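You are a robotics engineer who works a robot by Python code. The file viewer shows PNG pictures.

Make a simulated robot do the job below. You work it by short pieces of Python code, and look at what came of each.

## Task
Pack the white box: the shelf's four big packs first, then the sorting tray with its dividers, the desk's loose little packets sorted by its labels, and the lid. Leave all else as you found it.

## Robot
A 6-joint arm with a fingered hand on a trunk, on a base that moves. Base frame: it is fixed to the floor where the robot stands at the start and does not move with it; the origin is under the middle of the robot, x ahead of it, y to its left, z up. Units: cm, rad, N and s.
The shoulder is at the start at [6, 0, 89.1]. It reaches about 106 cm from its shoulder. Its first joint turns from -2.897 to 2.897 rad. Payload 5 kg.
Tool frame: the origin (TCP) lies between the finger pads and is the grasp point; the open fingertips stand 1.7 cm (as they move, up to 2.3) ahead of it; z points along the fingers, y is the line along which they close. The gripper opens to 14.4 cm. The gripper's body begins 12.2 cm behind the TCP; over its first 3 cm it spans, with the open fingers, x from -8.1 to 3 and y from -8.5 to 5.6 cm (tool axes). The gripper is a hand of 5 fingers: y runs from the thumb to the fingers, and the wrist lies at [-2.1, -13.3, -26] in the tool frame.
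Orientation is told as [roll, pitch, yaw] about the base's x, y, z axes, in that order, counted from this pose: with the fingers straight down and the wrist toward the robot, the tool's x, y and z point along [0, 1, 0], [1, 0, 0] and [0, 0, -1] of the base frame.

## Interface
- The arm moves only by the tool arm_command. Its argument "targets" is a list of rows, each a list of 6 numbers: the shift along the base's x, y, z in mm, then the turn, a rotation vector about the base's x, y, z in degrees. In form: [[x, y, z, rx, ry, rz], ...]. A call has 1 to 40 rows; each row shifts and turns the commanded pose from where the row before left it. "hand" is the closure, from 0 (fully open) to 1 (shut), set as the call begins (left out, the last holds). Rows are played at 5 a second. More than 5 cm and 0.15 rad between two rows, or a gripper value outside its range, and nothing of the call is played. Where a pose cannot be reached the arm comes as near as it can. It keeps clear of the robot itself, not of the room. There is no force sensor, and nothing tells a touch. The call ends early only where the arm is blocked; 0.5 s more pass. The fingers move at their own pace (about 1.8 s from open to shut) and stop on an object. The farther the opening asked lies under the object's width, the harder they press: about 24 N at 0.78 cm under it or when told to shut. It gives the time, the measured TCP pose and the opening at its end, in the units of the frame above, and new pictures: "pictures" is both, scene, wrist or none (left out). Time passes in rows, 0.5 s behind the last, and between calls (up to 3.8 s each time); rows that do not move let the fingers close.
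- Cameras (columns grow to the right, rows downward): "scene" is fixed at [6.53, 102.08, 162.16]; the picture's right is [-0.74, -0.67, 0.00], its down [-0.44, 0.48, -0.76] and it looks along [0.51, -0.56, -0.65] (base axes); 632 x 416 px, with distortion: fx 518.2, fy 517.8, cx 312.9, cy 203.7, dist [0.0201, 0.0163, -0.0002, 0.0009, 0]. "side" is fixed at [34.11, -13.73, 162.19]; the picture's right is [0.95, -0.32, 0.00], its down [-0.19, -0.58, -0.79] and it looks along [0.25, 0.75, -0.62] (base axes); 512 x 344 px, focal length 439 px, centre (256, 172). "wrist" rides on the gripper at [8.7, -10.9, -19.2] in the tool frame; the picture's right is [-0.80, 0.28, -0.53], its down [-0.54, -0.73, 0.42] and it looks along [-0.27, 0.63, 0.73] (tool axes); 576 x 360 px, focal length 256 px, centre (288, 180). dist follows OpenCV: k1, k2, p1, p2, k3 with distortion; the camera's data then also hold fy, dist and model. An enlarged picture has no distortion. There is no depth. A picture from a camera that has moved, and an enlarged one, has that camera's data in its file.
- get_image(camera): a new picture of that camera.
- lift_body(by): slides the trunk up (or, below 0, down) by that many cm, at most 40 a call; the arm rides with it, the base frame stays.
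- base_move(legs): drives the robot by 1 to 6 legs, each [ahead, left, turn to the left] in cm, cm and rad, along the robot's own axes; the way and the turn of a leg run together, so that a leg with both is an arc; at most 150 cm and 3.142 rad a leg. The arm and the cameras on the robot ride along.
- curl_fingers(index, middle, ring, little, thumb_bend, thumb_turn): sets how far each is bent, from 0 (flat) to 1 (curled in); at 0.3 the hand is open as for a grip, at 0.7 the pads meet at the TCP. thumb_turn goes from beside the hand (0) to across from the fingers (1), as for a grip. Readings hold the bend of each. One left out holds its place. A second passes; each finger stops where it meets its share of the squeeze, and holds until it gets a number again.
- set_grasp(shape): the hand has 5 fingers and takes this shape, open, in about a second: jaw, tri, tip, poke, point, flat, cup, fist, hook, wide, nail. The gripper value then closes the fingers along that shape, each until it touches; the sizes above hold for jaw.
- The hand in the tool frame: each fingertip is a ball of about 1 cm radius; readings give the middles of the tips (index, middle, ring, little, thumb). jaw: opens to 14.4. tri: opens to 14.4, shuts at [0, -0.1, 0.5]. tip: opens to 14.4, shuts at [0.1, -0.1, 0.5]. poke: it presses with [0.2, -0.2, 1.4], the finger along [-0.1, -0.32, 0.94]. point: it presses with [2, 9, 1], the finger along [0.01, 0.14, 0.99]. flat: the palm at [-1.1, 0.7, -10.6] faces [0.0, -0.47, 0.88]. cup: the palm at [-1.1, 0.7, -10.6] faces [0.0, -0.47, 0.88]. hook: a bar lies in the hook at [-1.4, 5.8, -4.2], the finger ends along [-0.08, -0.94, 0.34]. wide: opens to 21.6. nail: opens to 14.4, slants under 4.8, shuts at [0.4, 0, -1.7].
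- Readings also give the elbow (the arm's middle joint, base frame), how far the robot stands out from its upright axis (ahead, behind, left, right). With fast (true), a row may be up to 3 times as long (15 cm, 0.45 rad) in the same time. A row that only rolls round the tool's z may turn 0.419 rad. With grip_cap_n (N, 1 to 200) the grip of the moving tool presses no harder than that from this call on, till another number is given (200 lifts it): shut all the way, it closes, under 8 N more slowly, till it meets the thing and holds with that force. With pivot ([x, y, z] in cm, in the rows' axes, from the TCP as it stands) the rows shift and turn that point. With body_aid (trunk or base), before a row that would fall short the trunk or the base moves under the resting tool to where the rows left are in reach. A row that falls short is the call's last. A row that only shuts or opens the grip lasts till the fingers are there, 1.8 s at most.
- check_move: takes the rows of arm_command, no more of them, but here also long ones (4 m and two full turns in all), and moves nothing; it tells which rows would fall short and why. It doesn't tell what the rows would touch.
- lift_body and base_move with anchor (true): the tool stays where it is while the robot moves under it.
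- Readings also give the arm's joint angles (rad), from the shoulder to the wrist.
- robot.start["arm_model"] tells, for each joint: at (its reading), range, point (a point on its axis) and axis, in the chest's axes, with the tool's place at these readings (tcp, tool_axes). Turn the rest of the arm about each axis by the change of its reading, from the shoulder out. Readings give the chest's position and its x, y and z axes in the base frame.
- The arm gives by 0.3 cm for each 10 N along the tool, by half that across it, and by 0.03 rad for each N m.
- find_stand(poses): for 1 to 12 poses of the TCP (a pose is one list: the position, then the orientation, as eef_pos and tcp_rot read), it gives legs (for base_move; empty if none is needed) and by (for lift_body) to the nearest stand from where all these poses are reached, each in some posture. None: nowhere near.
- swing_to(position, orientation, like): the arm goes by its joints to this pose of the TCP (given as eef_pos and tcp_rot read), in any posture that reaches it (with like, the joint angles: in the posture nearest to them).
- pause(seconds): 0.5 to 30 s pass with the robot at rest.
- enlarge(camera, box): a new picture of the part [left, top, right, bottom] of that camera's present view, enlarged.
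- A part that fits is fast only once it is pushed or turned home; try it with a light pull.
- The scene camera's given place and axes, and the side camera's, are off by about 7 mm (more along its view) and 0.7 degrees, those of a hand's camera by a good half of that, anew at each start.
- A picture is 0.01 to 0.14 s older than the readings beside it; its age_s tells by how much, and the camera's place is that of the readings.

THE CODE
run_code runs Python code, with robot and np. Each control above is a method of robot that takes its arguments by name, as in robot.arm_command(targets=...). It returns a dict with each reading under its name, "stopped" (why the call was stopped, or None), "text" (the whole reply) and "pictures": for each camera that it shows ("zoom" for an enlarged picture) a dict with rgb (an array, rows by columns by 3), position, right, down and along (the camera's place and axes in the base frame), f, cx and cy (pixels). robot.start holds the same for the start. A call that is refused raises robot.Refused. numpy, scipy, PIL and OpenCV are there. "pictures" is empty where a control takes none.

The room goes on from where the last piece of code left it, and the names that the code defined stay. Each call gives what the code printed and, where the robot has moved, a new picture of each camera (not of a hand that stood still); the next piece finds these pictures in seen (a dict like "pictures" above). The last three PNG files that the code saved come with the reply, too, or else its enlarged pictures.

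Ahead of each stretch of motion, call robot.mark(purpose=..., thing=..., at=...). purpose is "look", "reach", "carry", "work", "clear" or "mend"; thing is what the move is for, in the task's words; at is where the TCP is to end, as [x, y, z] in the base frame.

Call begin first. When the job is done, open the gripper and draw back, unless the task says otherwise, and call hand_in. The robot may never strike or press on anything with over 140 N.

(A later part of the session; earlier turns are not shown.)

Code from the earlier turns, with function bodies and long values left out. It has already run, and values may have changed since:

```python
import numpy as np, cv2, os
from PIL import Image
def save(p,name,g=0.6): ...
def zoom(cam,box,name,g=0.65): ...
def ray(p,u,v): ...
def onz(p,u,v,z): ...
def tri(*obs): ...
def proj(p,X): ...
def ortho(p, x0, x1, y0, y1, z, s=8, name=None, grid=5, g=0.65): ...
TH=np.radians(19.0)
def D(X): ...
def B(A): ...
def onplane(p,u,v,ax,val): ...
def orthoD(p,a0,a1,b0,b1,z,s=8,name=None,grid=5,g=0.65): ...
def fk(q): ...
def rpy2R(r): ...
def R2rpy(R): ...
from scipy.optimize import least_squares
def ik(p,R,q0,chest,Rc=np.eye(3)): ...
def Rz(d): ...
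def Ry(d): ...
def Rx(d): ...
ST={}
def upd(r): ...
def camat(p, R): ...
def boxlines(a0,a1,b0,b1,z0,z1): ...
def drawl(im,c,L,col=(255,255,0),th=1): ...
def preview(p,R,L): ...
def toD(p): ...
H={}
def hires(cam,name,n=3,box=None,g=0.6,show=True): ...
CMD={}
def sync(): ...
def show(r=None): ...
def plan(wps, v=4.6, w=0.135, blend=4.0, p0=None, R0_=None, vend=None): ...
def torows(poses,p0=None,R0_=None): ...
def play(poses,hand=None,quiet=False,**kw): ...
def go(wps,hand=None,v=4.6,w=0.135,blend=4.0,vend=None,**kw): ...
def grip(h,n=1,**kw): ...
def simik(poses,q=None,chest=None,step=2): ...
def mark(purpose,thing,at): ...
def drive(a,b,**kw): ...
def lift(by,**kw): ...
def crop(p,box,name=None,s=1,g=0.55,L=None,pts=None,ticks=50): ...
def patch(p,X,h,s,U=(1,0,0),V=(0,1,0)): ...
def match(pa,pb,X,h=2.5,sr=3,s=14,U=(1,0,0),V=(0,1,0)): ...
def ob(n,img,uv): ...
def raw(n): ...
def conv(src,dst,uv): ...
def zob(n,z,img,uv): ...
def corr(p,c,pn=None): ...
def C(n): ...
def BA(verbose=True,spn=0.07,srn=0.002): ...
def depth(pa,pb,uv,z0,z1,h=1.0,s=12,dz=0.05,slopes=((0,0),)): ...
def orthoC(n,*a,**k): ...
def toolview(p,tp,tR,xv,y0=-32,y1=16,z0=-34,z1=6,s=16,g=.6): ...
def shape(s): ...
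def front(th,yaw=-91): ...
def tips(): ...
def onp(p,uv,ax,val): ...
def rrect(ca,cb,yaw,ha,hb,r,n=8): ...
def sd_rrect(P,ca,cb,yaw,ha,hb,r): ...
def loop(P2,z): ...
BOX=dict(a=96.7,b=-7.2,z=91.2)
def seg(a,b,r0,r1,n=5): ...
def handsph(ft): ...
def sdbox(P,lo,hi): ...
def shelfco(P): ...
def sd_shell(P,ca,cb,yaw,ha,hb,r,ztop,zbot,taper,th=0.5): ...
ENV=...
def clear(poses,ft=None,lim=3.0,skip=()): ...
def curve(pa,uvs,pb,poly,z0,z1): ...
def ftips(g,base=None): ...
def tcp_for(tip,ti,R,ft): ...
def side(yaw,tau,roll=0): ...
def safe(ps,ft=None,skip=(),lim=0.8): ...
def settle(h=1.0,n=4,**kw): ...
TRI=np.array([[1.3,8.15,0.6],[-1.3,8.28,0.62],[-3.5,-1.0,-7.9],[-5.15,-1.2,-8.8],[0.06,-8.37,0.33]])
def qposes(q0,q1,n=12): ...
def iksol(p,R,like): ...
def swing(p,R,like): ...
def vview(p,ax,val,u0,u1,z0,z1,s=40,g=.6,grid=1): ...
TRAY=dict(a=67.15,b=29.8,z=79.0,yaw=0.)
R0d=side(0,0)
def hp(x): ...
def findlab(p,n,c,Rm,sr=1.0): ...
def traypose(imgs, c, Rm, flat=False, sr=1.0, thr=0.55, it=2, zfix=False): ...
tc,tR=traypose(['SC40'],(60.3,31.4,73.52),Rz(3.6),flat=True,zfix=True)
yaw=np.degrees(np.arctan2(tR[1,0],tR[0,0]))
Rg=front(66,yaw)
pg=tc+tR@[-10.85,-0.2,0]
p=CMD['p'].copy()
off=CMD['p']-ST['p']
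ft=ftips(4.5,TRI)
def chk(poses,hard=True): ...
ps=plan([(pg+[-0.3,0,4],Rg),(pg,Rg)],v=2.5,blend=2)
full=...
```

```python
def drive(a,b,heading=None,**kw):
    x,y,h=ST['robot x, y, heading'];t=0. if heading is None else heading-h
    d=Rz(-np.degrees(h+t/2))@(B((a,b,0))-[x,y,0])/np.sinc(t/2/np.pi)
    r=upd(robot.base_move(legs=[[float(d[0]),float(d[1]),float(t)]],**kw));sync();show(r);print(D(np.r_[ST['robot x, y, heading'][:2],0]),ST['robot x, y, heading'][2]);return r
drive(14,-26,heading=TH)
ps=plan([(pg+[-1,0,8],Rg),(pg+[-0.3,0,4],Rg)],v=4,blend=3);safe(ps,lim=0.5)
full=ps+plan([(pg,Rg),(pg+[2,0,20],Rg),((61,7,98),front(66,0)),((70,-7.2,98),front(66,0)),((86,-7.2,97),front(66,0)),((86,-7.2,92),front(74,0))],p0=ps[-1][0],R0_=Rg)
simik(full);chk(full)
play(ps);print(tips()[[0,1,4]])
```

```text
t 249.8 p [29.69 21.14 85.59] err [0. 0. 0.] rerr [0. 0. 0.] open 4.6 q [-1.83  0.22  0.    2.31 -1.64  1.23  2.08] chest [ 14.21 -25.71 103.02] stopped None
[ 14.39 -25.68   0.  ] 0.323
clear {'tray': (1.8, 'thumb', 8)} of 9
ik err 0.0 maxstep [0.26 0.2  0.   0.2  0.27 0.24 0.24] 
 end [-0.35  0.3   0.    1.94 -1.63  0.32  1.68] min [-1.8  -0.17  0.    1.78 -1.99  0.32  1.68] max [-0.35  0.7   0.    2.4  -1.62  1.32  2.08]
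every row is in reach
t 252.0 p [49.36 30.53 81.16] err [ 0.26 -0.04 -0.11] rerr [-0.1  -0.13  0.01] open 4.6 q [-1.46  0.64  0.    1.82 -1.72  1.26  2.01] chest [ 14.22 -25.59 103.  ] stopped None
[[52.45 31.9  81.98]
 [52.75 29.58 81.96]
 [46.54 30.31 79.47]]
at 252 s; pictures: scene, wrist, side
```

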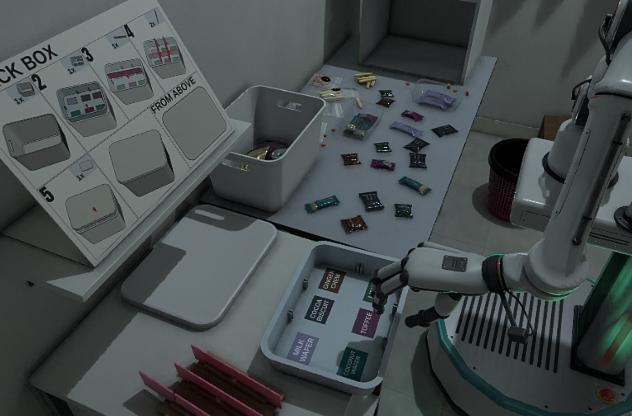

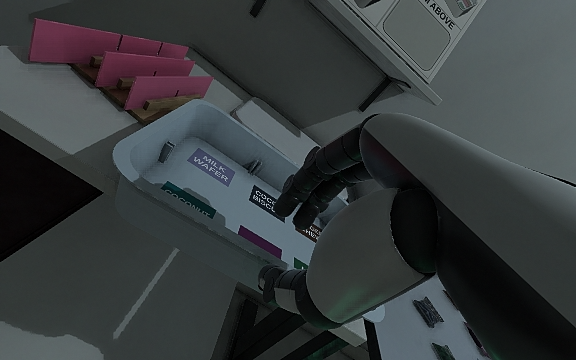

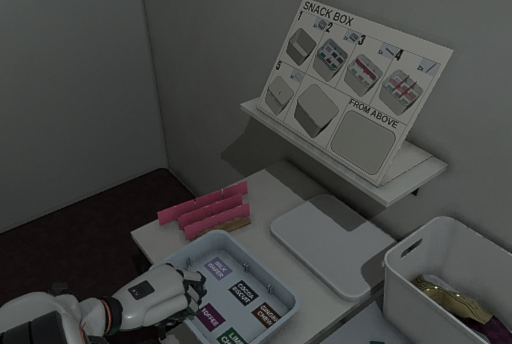

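```python
hires('wrist','W42',n=3,show=False);hires('wrist','W42d',n=6,box=(20,10,210,120),show=False);H['W42d']['of']='W42'
off=CMD['p']-ST['p'];Rg=front(60,yaw);pg=tc+tR@[-10.88,-0.2,0];pg[2]=77.3
ps=plan([(pg+off,Rg)],v=2);chk(ps);play(ps)
p=CMD['p'].copy();play([(p,Rg)]*8,hand=1.0,grip_cap_n=200);print(ST['fingertips'],tips()[[0,1,4]])
hires('scene','SC42',n=6,box=(340,260,445,345),g=.5);hires('wrist','W43',n=3,box=(100,100,400,340),g=.5);
```

```text
every row is in reach
t 253.2 p [49.24 30.74 77.29] err [ 0.13  0.13 -0.12] rerr [-0.05 -0.03 -0.02] open 4.6 q [-1.49  0.77  0.    1.8  -1.85  1.36  2.13] chest [ 14.22 -25.58 103.  ] stopped None
t 256.2 p [49.31 30.59 77.19] err [ 0.2  -0.02 -0.22] rerr [-0.02  0.38 -0.17] open 0.0 q [-1.49  0.77  0.    1.8  -1.85  1.36  2.13] chest [ 14.23 -25.59 102.99] stopped None
[[ 1.34  0.63  0.6 ]
 [-1.13  0.84  0.41]
 [-3.62 -0.94 -9.2 ]
 [-5.21 -0.8  -9.87]
 [ 0.01 -1.17  0.44]] [[50.06 31.98 76.98]
 [50.31 29.53 77.25]
 [48.51 30.55 76.23]]
at 256 s; pictures: scene, wrist, side, SC42.png, W43.png
```

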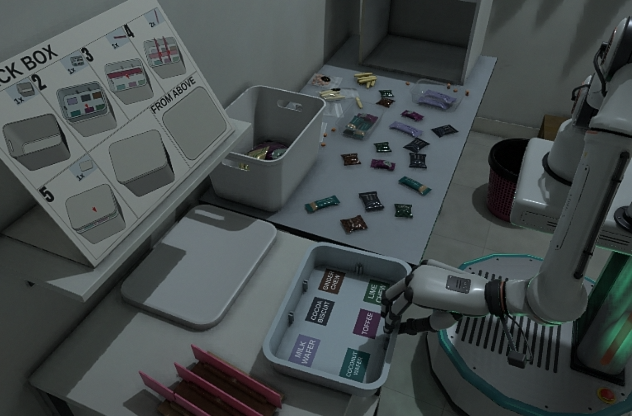

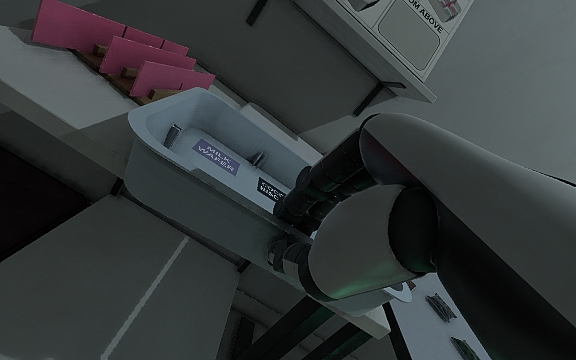

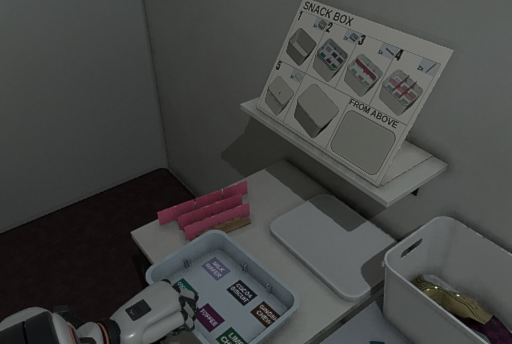

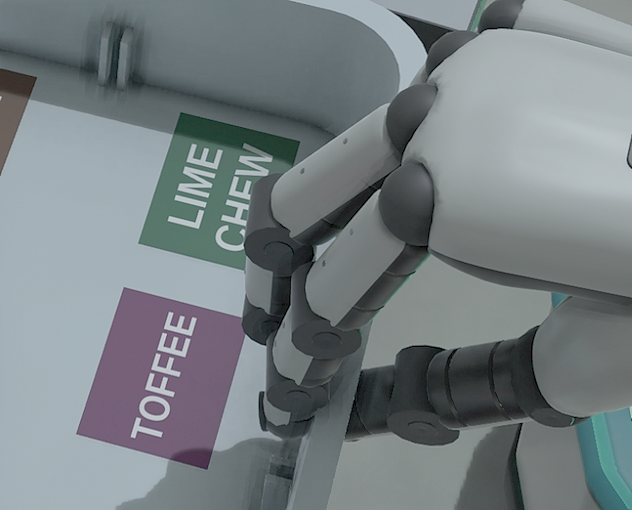

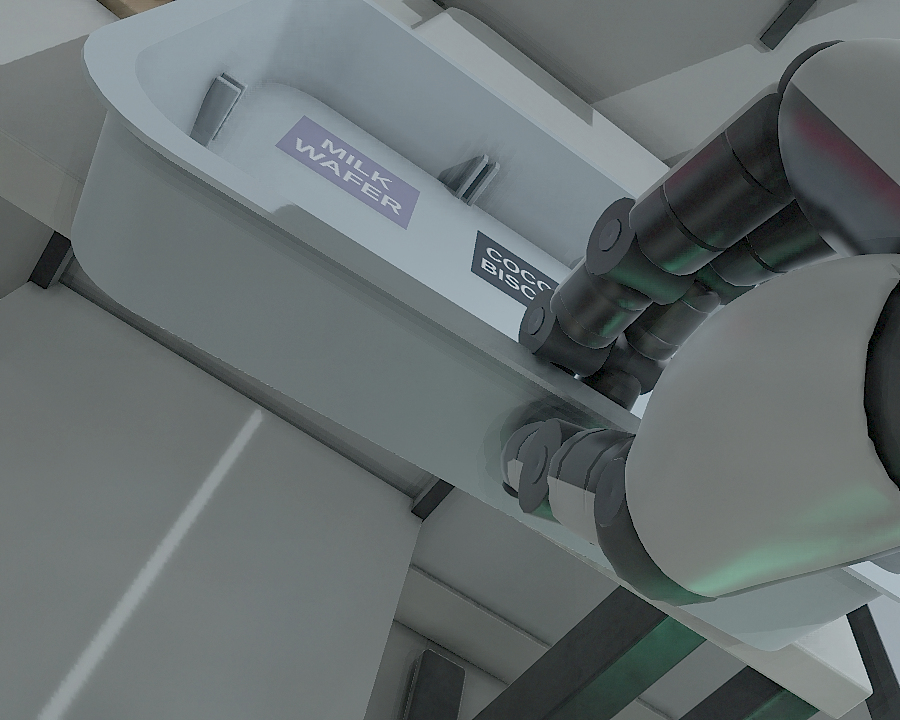

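```python
mark('carry','sorting tray',(86,-7.2,92.5))
p=CMD['p'].copy();go([(p+[1.5,0,5],Rg)],v=1.5);print(ST['fingertips'])
hires('scene','SC44',n=4,box=(240,200,420,400),g=.55);hires('side','SD44',n=4,box=(130,190,330,344),show=False);hires('wrist','W44',n=3,box=(100,60,400,340),g=.5);
```

```text
t 257.9 p [50.89 30.6  82.33] err [ 0.28 -0.02 -0.08] rerr [0.04 0.15 0.03] open 0.0 q [-1.46  0.66  0.    1.83 -1.84  1.35  2.05] chest [ 14.24 -25.58 102.99] stopped None
[[  1.34   0.63   0.6 ]
 [ -1.24   0.81   0.54]
 [ -3.63  -0.61  -9.24]
 [ -5.32  -0.76 -10.02]
 [ -0.04  -1.17   0.4 ]]
at 258 s; pictures: scene, wrist, side, SC44.png, W44.png
```

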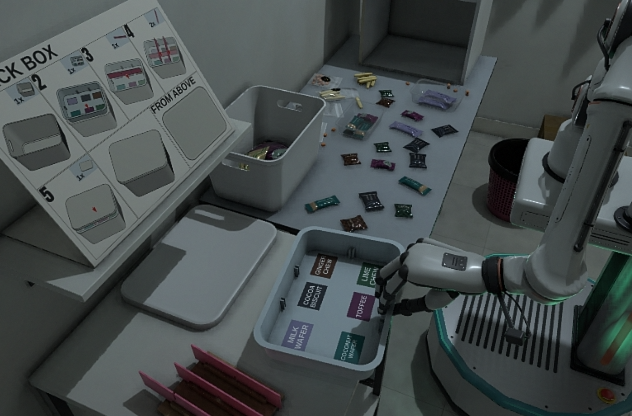

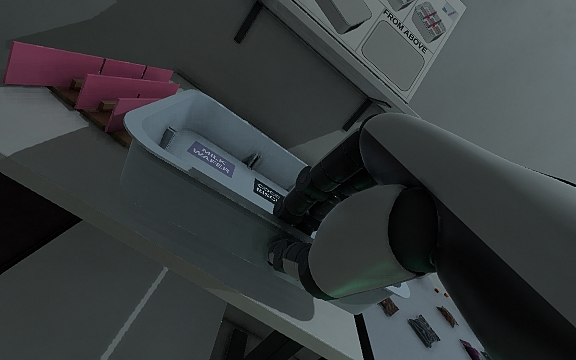

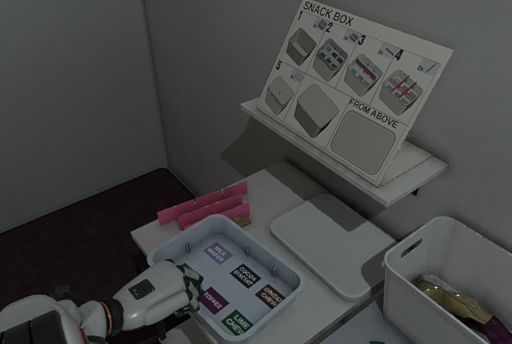

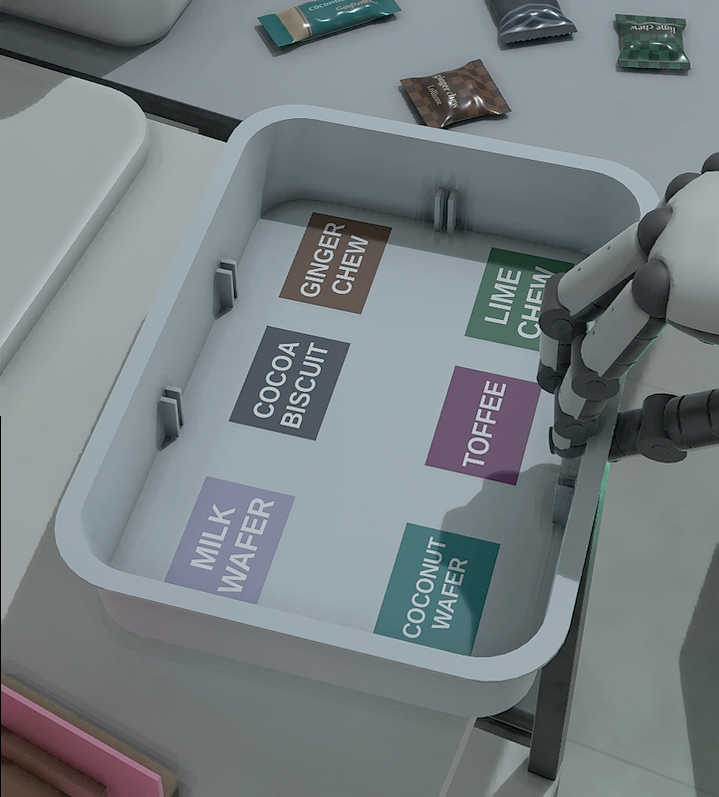

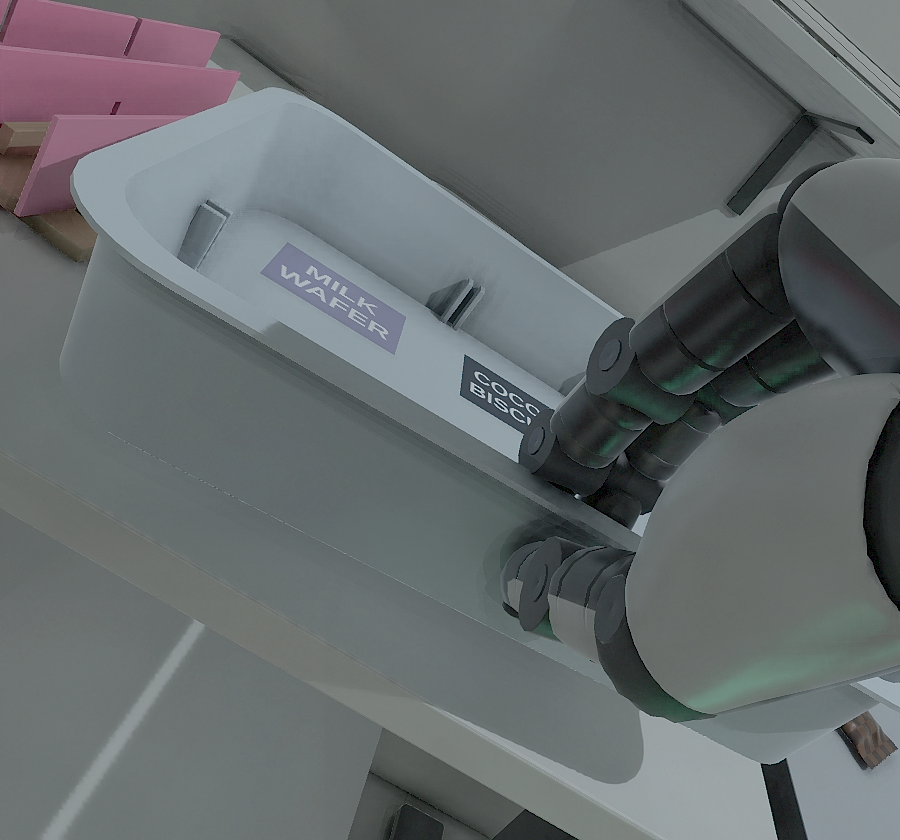

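```python
c,Rm=traypose(['SC44','SD44'],tc+[1.5,0,4.6],tR,sr=2.0,it=3)
c,Rm=traypose(['SC44','SD44','W44'],c,Rm,sr=0.6,it=2)
HC=ST['R'].T@(c-ST['p']);HR=ST['R'].T@Rm;print(HC)
print('flange corners',(c+np.array([[sa*11.7,sb*16.1,5.48] for sa in(-1,1) for sb in(-1,1)])@Rm.T))
hires('scene','SC45',n=5,box=(200,75,335,215),show=False);hires('side','SD45',n=5,box=(375,205,512,344),show=False)
def edgefit(imgs,par,free,z,L=0.35,sign=None,verbose=True,thr=2.0):
    # fit a rounded rectangle (ca,cb,yaw,ha,hb,r) to intensity edges
    par=np.array(par,float)
    for it in range(3):
        ca,cb,yw,ha,hb,r=par;P=rrect(ca,cb,yw,ha,hb,r,6);P=np.vstack([np.linspace(P[i],P[(i+1)%len(P)],max(2,int(np.linalg.norm(P[i]-P[(i+1)%len(P)])*1.5)),endpoint=False) for i in range(len(P))])
        N=np.array([(sd_rrect(P+d,*par)-sd_rrect(P-d,*par)) for d in([.01,0],[0,.01])]).T;N/=np.linalg.norm(N,axis=1)[:,None]
        pts=[];t=np.linspace(-L,L,41)
        for im in imgs:
            p=C(im);g=cv2.GaussianBlur(p['rgb'].astype(np.float32).mean(2),(0,0),1.0)
            for q,n in zip(P,N):
                Q=np.c_[q+t[:,None]*n,np.full(41,z)];uv=proj(p,Q).astype(np.float32)
                if uv.min()<2 or uv[:,0].max()>g.shape[1]-3 or uv[:,1].max()>g.shape[0]-3:continue
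                v=cv2.remap(g,uv[None,:,0],uv[None,:,1],cv2.INTER_LINEAR)[0];d=-np.gradient(v)*(sign or 1)
                if sign is None:d=abs(d)
                k=d.argmax()
                if 2<k<38 and d[max(k-4,0):k+5].sum()>thr*2:
                    ww=np.maximum(d[max(k-3,0):k+4],0)**2;pts.append(Q[max(k-3,0):k+4].T@ww/ww.sum())
        pts=np.array(pts)
        def f(x): pp=par.copy();pp[free]=x;return sd_rrect(pts,*pp)
        s=least_squares(f,par[free],loss='cauchy',f_scale=0.04);par[free]=s.x
    if verbose:print(imgs,par,len(pts),'med',np.median(abs(s.fun)).round(3))
    return par
for z in(91.1,91.25):
    for im in('SC45','SD45','W38','W30'): edgefit([im],(96.85,-7.15,-0.2,11.9,16.3,4.2),[0,1,2,3] if im=='SD45' else [0,1,2,3,4,5],z,sign=1)
```

```text
[('SC44', 'milk', 0.98), ('SC44', 'cocoa', 0.99), ('SC44', 'ginger', 0.98), ('SC44', 'coconut', 0.94), ('SC44', 'toffee', 0.98), ('SC44', 'lime', 0.85), ('SD44', 'milk', 0.96), ('SD44', 'cocoa', 0.94), ('SD44', 'ginger', 0.95), ('SD44', 'toffee', 0.94), ('SD44', 'lime', 0.96)] rms 0.16
tray [61.44 31.95 78.36] [-0.19  1.36  6.82]
[('SC44', 'milk', 0.95), ('SC44', 'cocoa', 0.96), ('SC44', 'ginger', 0.98), ('SC44', 'coconut', 0.93), ('SC44', 'toffee', 0.98), ('SC44', 'lime', 0.85), ('SD44', 'milk', 0.98), ('SD44', 'cocoa', 0.92), ('SD44', 'ginger', 0.94), ('SD44', 'toffee', 0.95), ('SD44', 'lime', 0.96), ('W44', 'milk', 0.96), ('W44', 'cocoa', 0.83)] rms 0.26
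tray [61.44 31.94 78.34] [-0.28  1.49  6.81]
[0.63 7.22 8.75]
flange corners [[51.88 14.61 84.2 ]
 [48.06 46.58 84.05]
 [75.11 17.39 83.59]
 [71.28 49.36 83.44]]
['SC45'] [97.   -7.25 -0.14 11.88 16.29  3.97] 121 med 0.01
['SD45'] [97.01 -6.88 -0.07 11.91 16.3   4.2 ] 91 med 0.007
['W38'] [96.83 -7.1  -0.2  11.86 16.32  3.91] 95 med 0.004
['W30'] [97.   -7.15 -0.02 11.94 16.34  4.01] 62 med 0.007
['SC45'] [96.87 -7.04 -0.14 11.85 16.25  3.96] 121 med 0.011
['SD45'] [96.86 -6.95 -0.08 11.89 16.3   4.2 ] 91 med 0.007
['W38'] [96.76 -7.05 -0.19 11.8  16.23  3.9 ] 95 med 0.005
['W30'] [96.95 -7.11 -0.01 11.87 16.25  3.99] 62 med 0.008
at 258 s; pictures: 776_zoom.png, 777_zoom.png, 778_zoom.png
```

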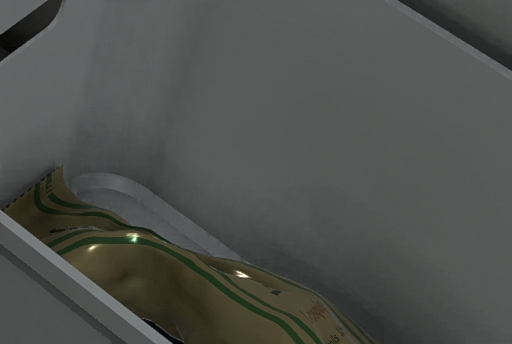

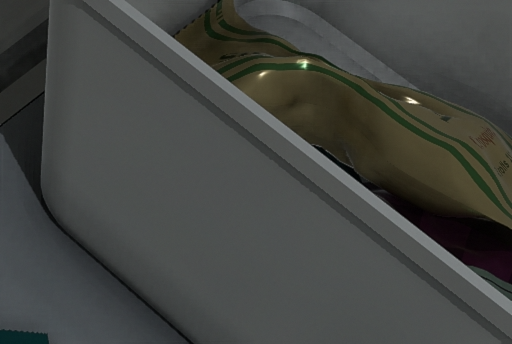

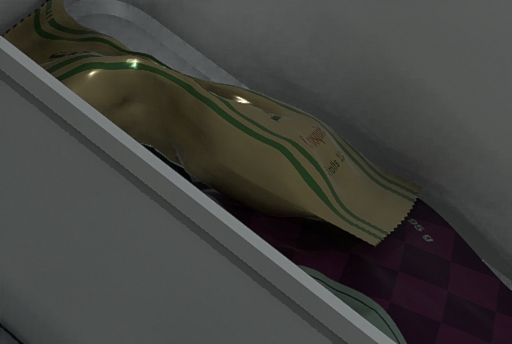

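```python
BOX.update(a=96.86,b=-7.04,z=91.25,yaw=-0.1)
def tcpfor(c,Rm): R=Rm@HR.T;return (np.array(c,float)-R@HC,R)
def nopic(): Image.fromarray(np.zeros((8,8,3),np.uint8)).save('none.png')
del ENV['tray']
off=CMD['p']-ST['p'];Rb_=Rz(-0.1)
W=[tcpfor((64,29,91),Rz(5)),tcpfor((70,8,94.5),Rz(2)),tcpfor((79,-7.04,94.3),Rb_),tcpfor((96.3,-7.04,93),Rb_)]
ps=plan([(p+off,R) for p,R in W],v=3.5,blend=6);simik(ps);safe(ps);chk(ps)
for p,R in ps[::3]:print((p+R@(HC+HR@[11.7,16.1,5.5])),(p+R@(HC+HR@[11,0,-.3])))
play(ps);print(ST['fingertips'])
hires('scene','SC46',n=5,box=(200,60,345,205));hires('side','SD46',n=5,box=(375,190,512,344));hires('wrist','W46',n=3,box=(60,40,440,360),g=.5);
```

```text
ik err 0.0 maxstep [0.21 0.17 0.   0.17 0.14 0.17 0.12] 
 end [-0.42  0.2   0.    2.11 -2.33  0.62  2.28] min [-1.46 -0.2   0.    1.83 -2.33  0.62  1.86] max [-0.42  0.63  0.    2.52 -1.81  1.38  2.28]
clear {} of 22
every row is in reach
[71.33 49.01 84.99] [72.37 32.89 79.29]
[73.56 46.12 93.96] [74.31 30.02 88.18]
[76.66 37.67 97.95] [77.04 21.56 92.15]
[80.11 27.24 99.57] [80.08 11.12 93.77]
[85.21 17.5  99.99] [84.8   1.39 94.19]
[91.98  9.96 99.73] [91.29 -6.14 93.93]
[101.99   9.06  99.01] [101.27  -7.04  93.21]
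[107.74   9.06  98.58] [107.02  -7.04  92.78]
t 263.2 p [85.58 -6.93 96.64] err [ 0.3   0.17 -0.15] rerr [-0.16  0.05 -0.13] open 0.0 q [-0.43  0.2   0.    2.11 -2.33  0.62  2.28] chest [ 14.47 -25.82 103.03] stopped None
[[  1.34   0.63   0.6 ]
 [ -1.24   0.81   0.54]
 [ -3.63  -0.61  -9.24]
 [ -5.32  -0.76 -10.02]
 [ -0.04  -1.17   0.4 ]]
at 263 s; pictures: scene, wrist, side, SC46.png, SD46.png, W46.png
```

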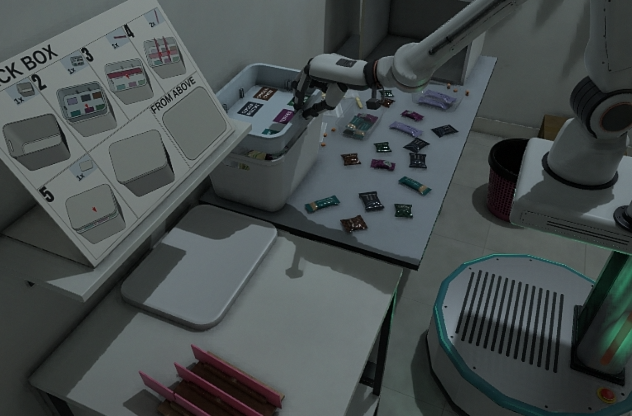

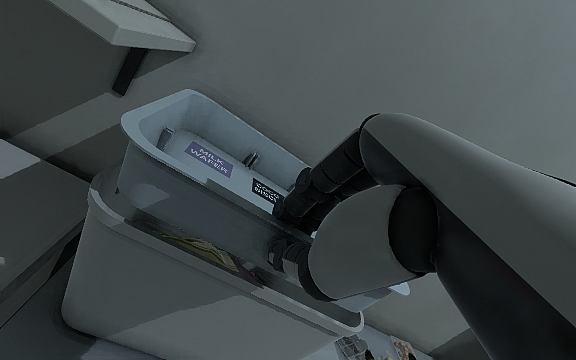

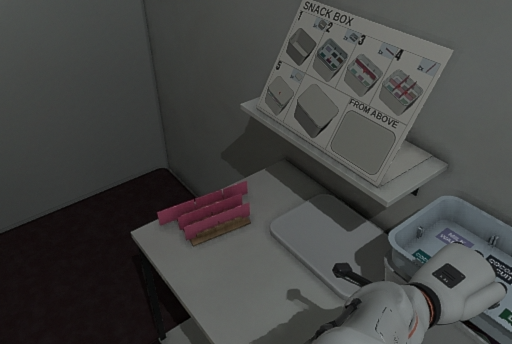

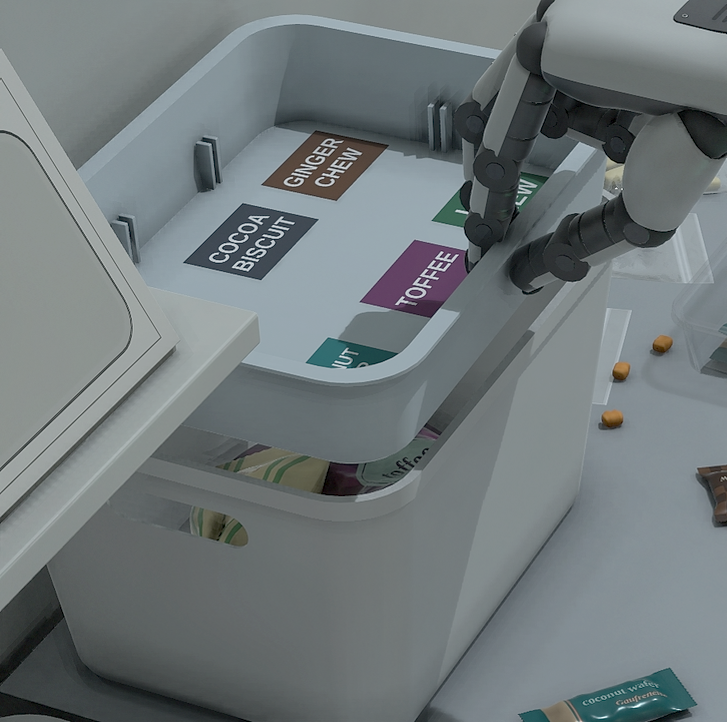

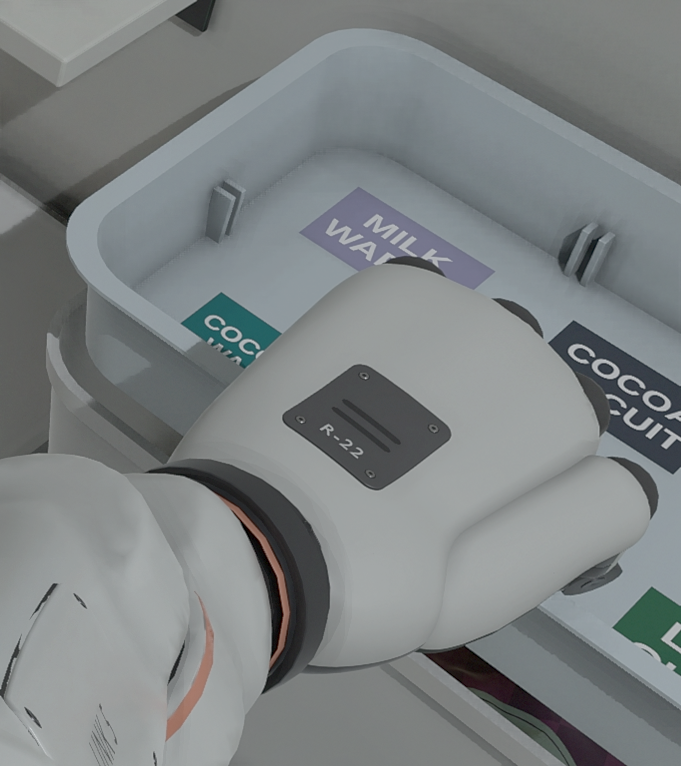

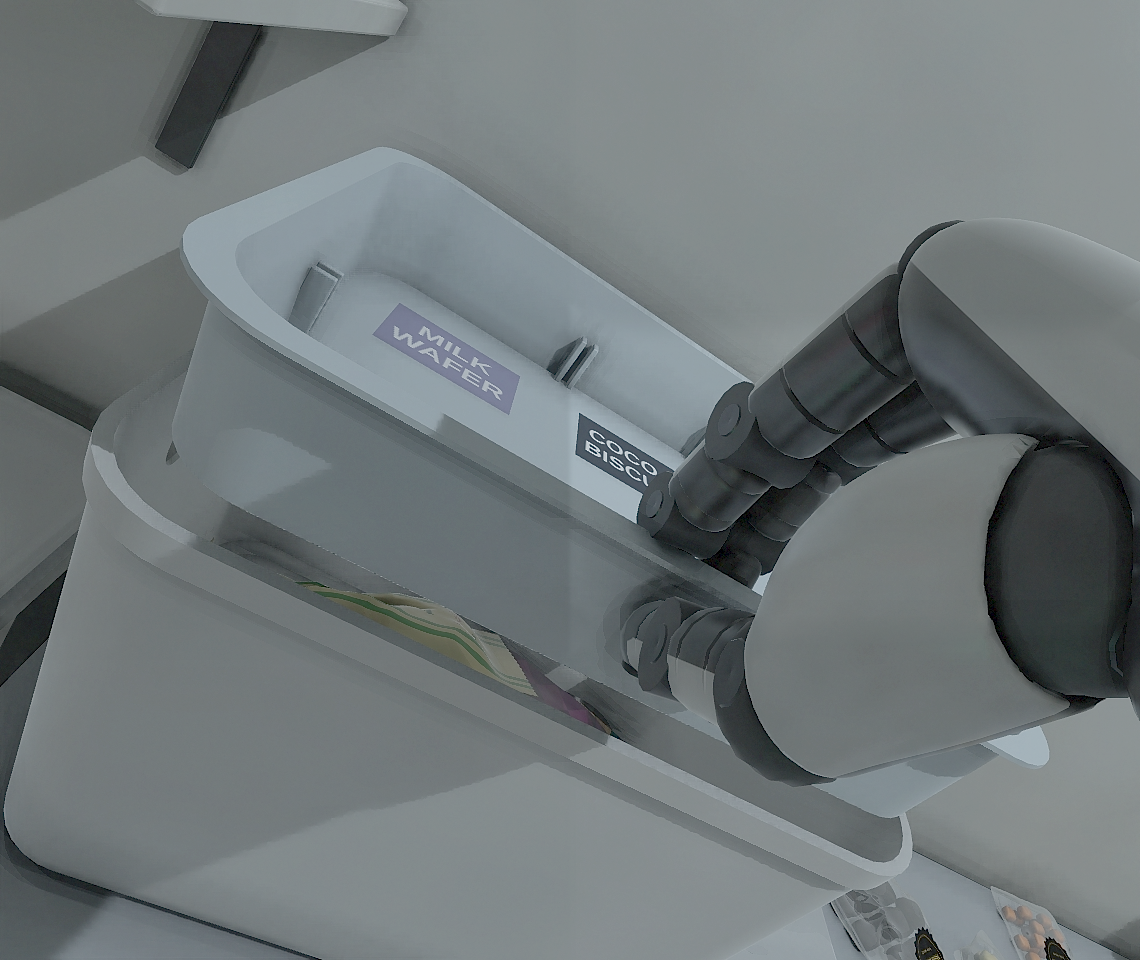

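```python
c,Rm=traypose(['SC46','SD46','W46'],ST['p']+ST['R']@HC,ST['R']@HR,sr=1.0,it=2)
HC=ST['R'].T@(c-ST['p']);HR=ST['R'].T@Rm;off=CMD['p']-ST['p'];roff=CMD['R']@ST['R'].T
Rt=Rb_@Ry(8.6);cf=np.array([108.6,-7.04,91.6])-Rt@[11.7,0,5.48]
W=[tcpfor((96.85,-7.04,92.3),Rb_),tcpfor((96.85,-7.04,90.3),Rb_@Ry(1)),tcpfor(cf,Rt)]
print('thumb',W[-1][0]+W[-1][1]@ST['fingertips'][4],cf)
ps=plan([(p+off,roff@R) for p,R in W],v=1.0,w=0.04,blend=0.5);clear(ps);chk(ps)
play(ps);print(ST['fingertips'],tips()[4])
hires('scene','SC47',n=5,box=(200,60,345,205));hires('side','SD47',n=5,box=(375,190,512,344),show=False);hires('wrist','W47',n=3,box=(60,40,440,360),g=.5);
traypose(['SC47','SD47','W47'],ST['p']+ST['R']@HC,ST['R']@HR,sr=1.0,it=2);
```

```text
[('SC46', 'cocoa', 0.98), ('SC46', 'ginger', 0.95), ('SC46', 'toffee', 0.87), ('SD46', 'milk', 0.56), ('SD46', 'coconut', 0.55), ('W46', 'milk', 0.95), ('W46', 'cocoa', 0.87)] rms 0.22
tray [96.16 -6.86 92.75] [-0.68  0.27  0.73]
thumb [85.38 -6.95 92.49] [96.21 -7.02 87.93]
clear {'box': (0.4, 'thumb', 8)} of 9
every row is in reach
t 265.4 p [86.15 -6.92 93.35] err [ 0.15  0.23 -0.12] rerr [-0.03  0.06 -0.18] open 0.0 q [-0.4   0.27  0.    2.01 -2.01  0.48  2.05] chest [ 14.48 -25.82 103.04] stopped None
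[[  1.21   0.71   0.6 ]
 [ -1.24   0.81   0.54]
 [ -3.63  -0.61  -9.24]
 [ -5.32  -0.76 -10.02]
 [  0.15  -1.13   0.39]] [85.27 -6.7  92.55]
[('SC47', 'cocoa', 0.67), ('SC47', 'ginger', 0.94), ('SC47', 'toffee', 0.71), ('W47', 'milk', 0.95), ('W47', 'cocoa', 0.87)] rms 0.28
tray [96.23 -6.91 88.09] [ 0.61  8.83 -0.91]
at 265 s; pictures: scene, wrist, side, SC47.png, W47.png
```

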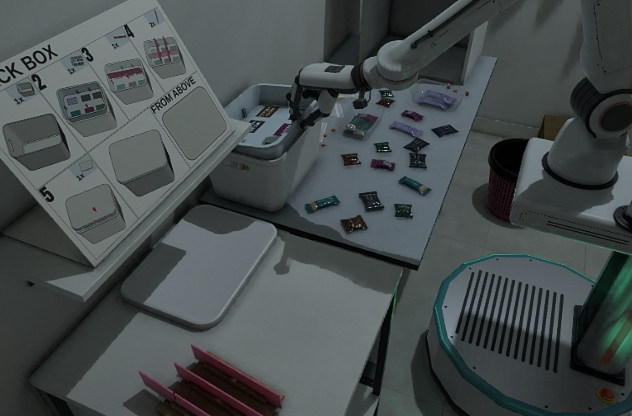

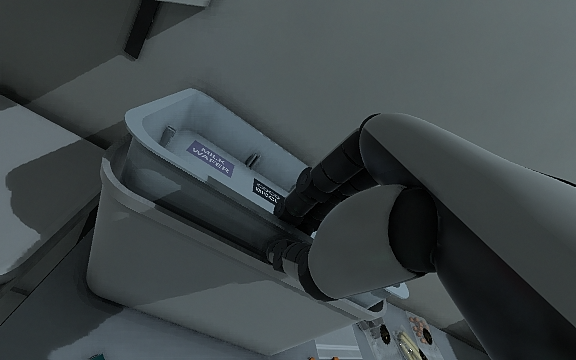

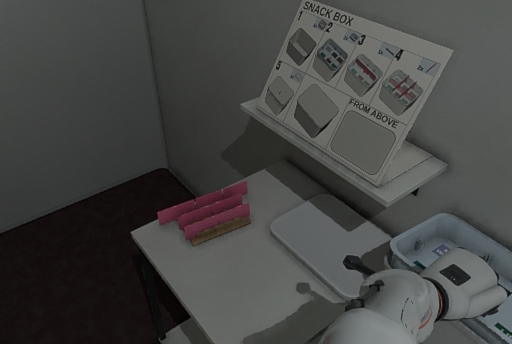

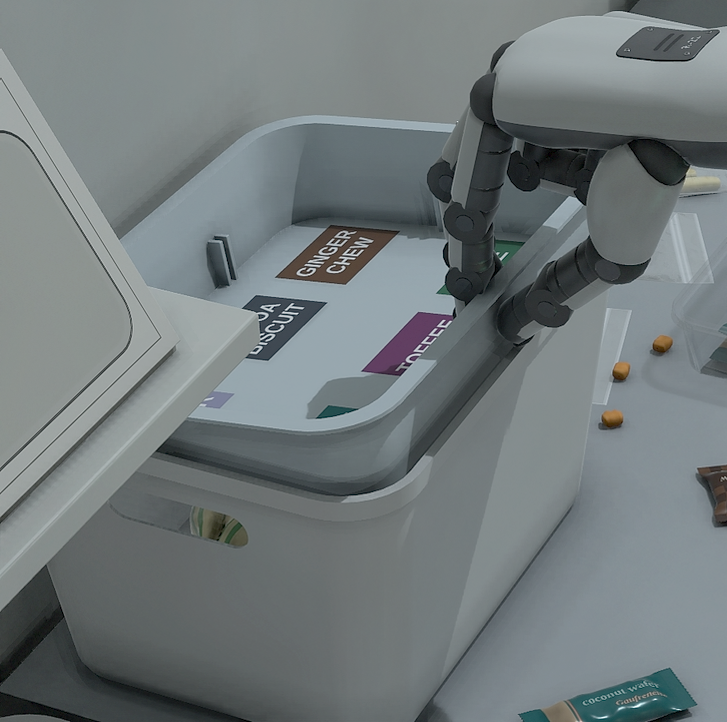

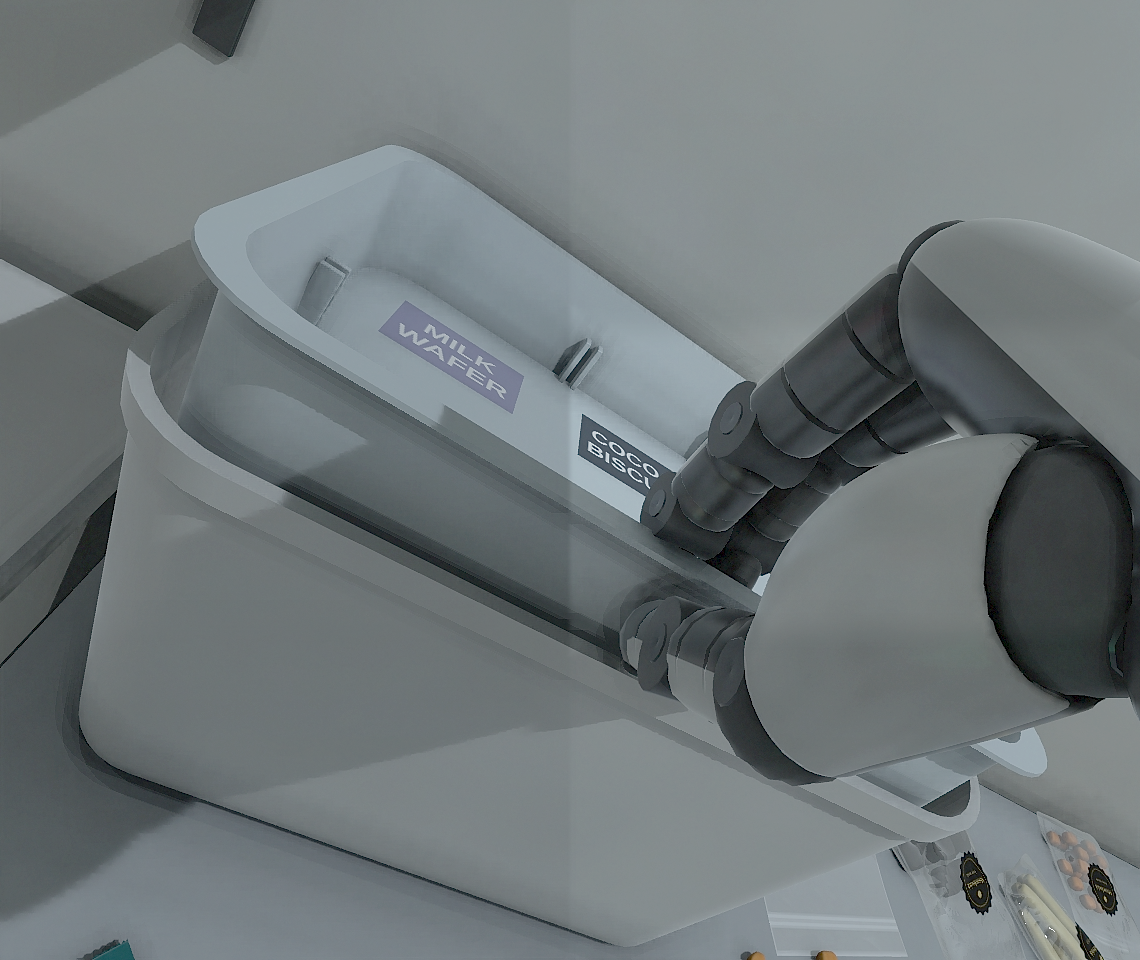

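```python
mark('clear','sorting tray',(82,-6,100))
grip(0.76,n=2)
p=CMD['p'].copy();ps=plan([(p+[-0.6,0,3],CMD['R']),((83,-5,100),front(75,8))],v=3,blend=1.5);clear(ps);play(ps)
hires('scene','SC48',n=5,box=(200,70,345,205));hires('side','SD48',n=5,box=(375,200,512,344));hires('wrist','W48',n=3,show=False)
tc,tR=traypose(['SC48','SD48','W48'],(96.86,-7.04,85.97),Rb_,sr=1.0,it=2);
```

```text
t 267.0 p [86.18 -6.92 93.38] err [ 0.18  0.23 -0.09] rerr [-0.08  0.06 -0.21] open 3.67 q [-0.4   0.27  0.    2.01 -2.    0.48  2.04] chest [ 14.47 -25.82 103.03] stopped None
clear {'box': (1.3, 'thumb', 0)} of 6
t 268.7 p [83.22 -4.81 99.92] err [ 0.22  0.19 -0.08] rerr [-0.18  0.08 -0.29] open 3.62 q [-0.36  0.13  0.    1.93 -0.83  0.29  0.81] chest [ 14.46 -25.82 103.03] stopped None
[('SC48', 'cocoa', 0.62), ('SC48', 'ginger', 0.96), ('SC48', 'toffee', 0.96), ('SC48', 'lime', 0.95), ('SD48', 'cocoa', 0.86), ('SD48', 'toffee', 0.85), ('W48', 'milk', 0.99), ('W48', 'ginger', 0.56), ('W48', 'coconut', 0.89), ('W48', 'toffee', 0.69)] rms 0.16
tray [97.05 -7.   86.05] [ 0.07  0.1  -0.15]
at 269 s; pictures: scene, wrist, side, SC48.png, SD48.png
```

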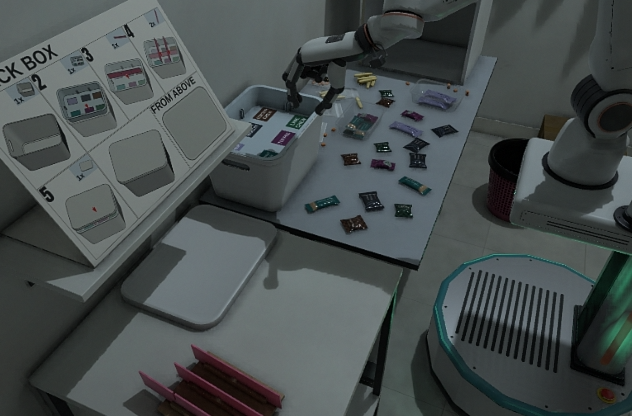

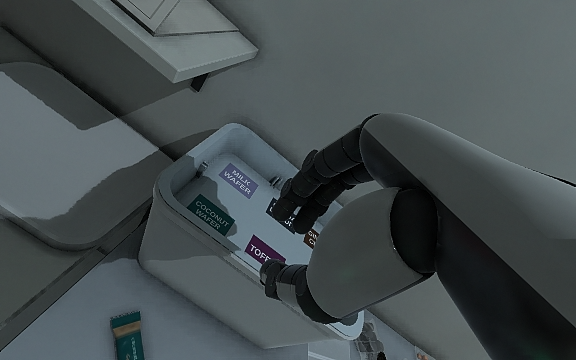

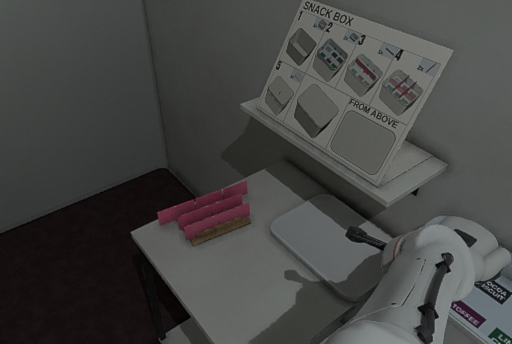

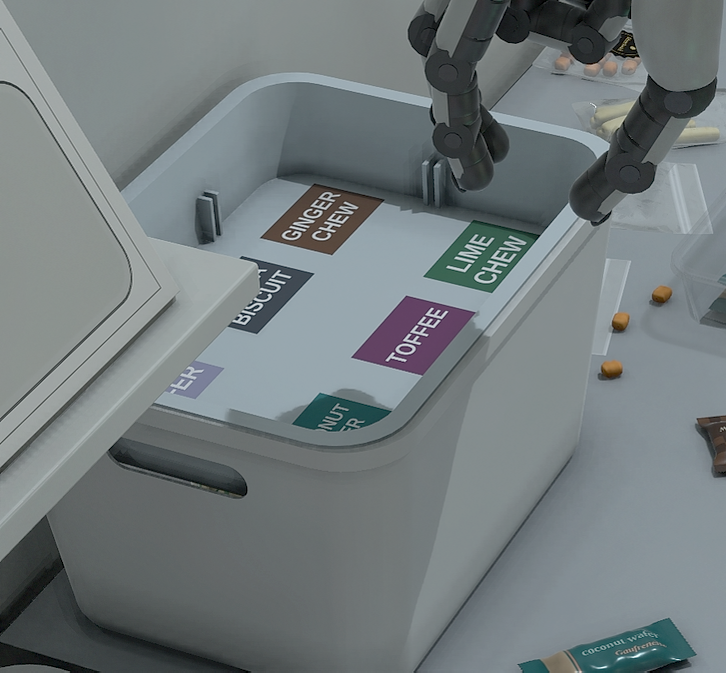

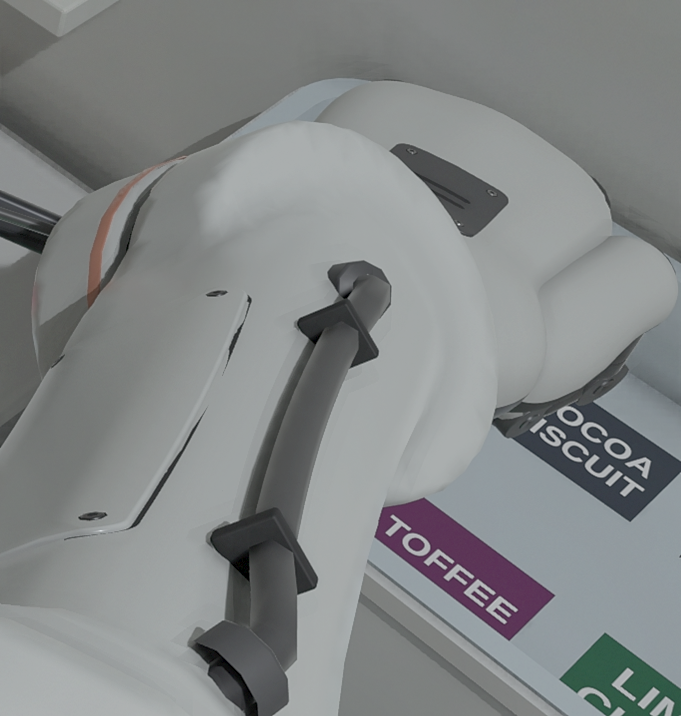

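```python
TRAY.update(a=tc[0],b=tc[1],z=tc[2]+5.48,yaw=-0.15)
save(H['W42d'],'o.png',.5)
hires('side','SDd',n=6,box=(152,172,262,252),g=.55);hires('scene','SCd',n=6,box=(132,338,292,416),g=.55);
```

```text
at 269 s; pictures: o.png, SDd.png, SCd.png
```

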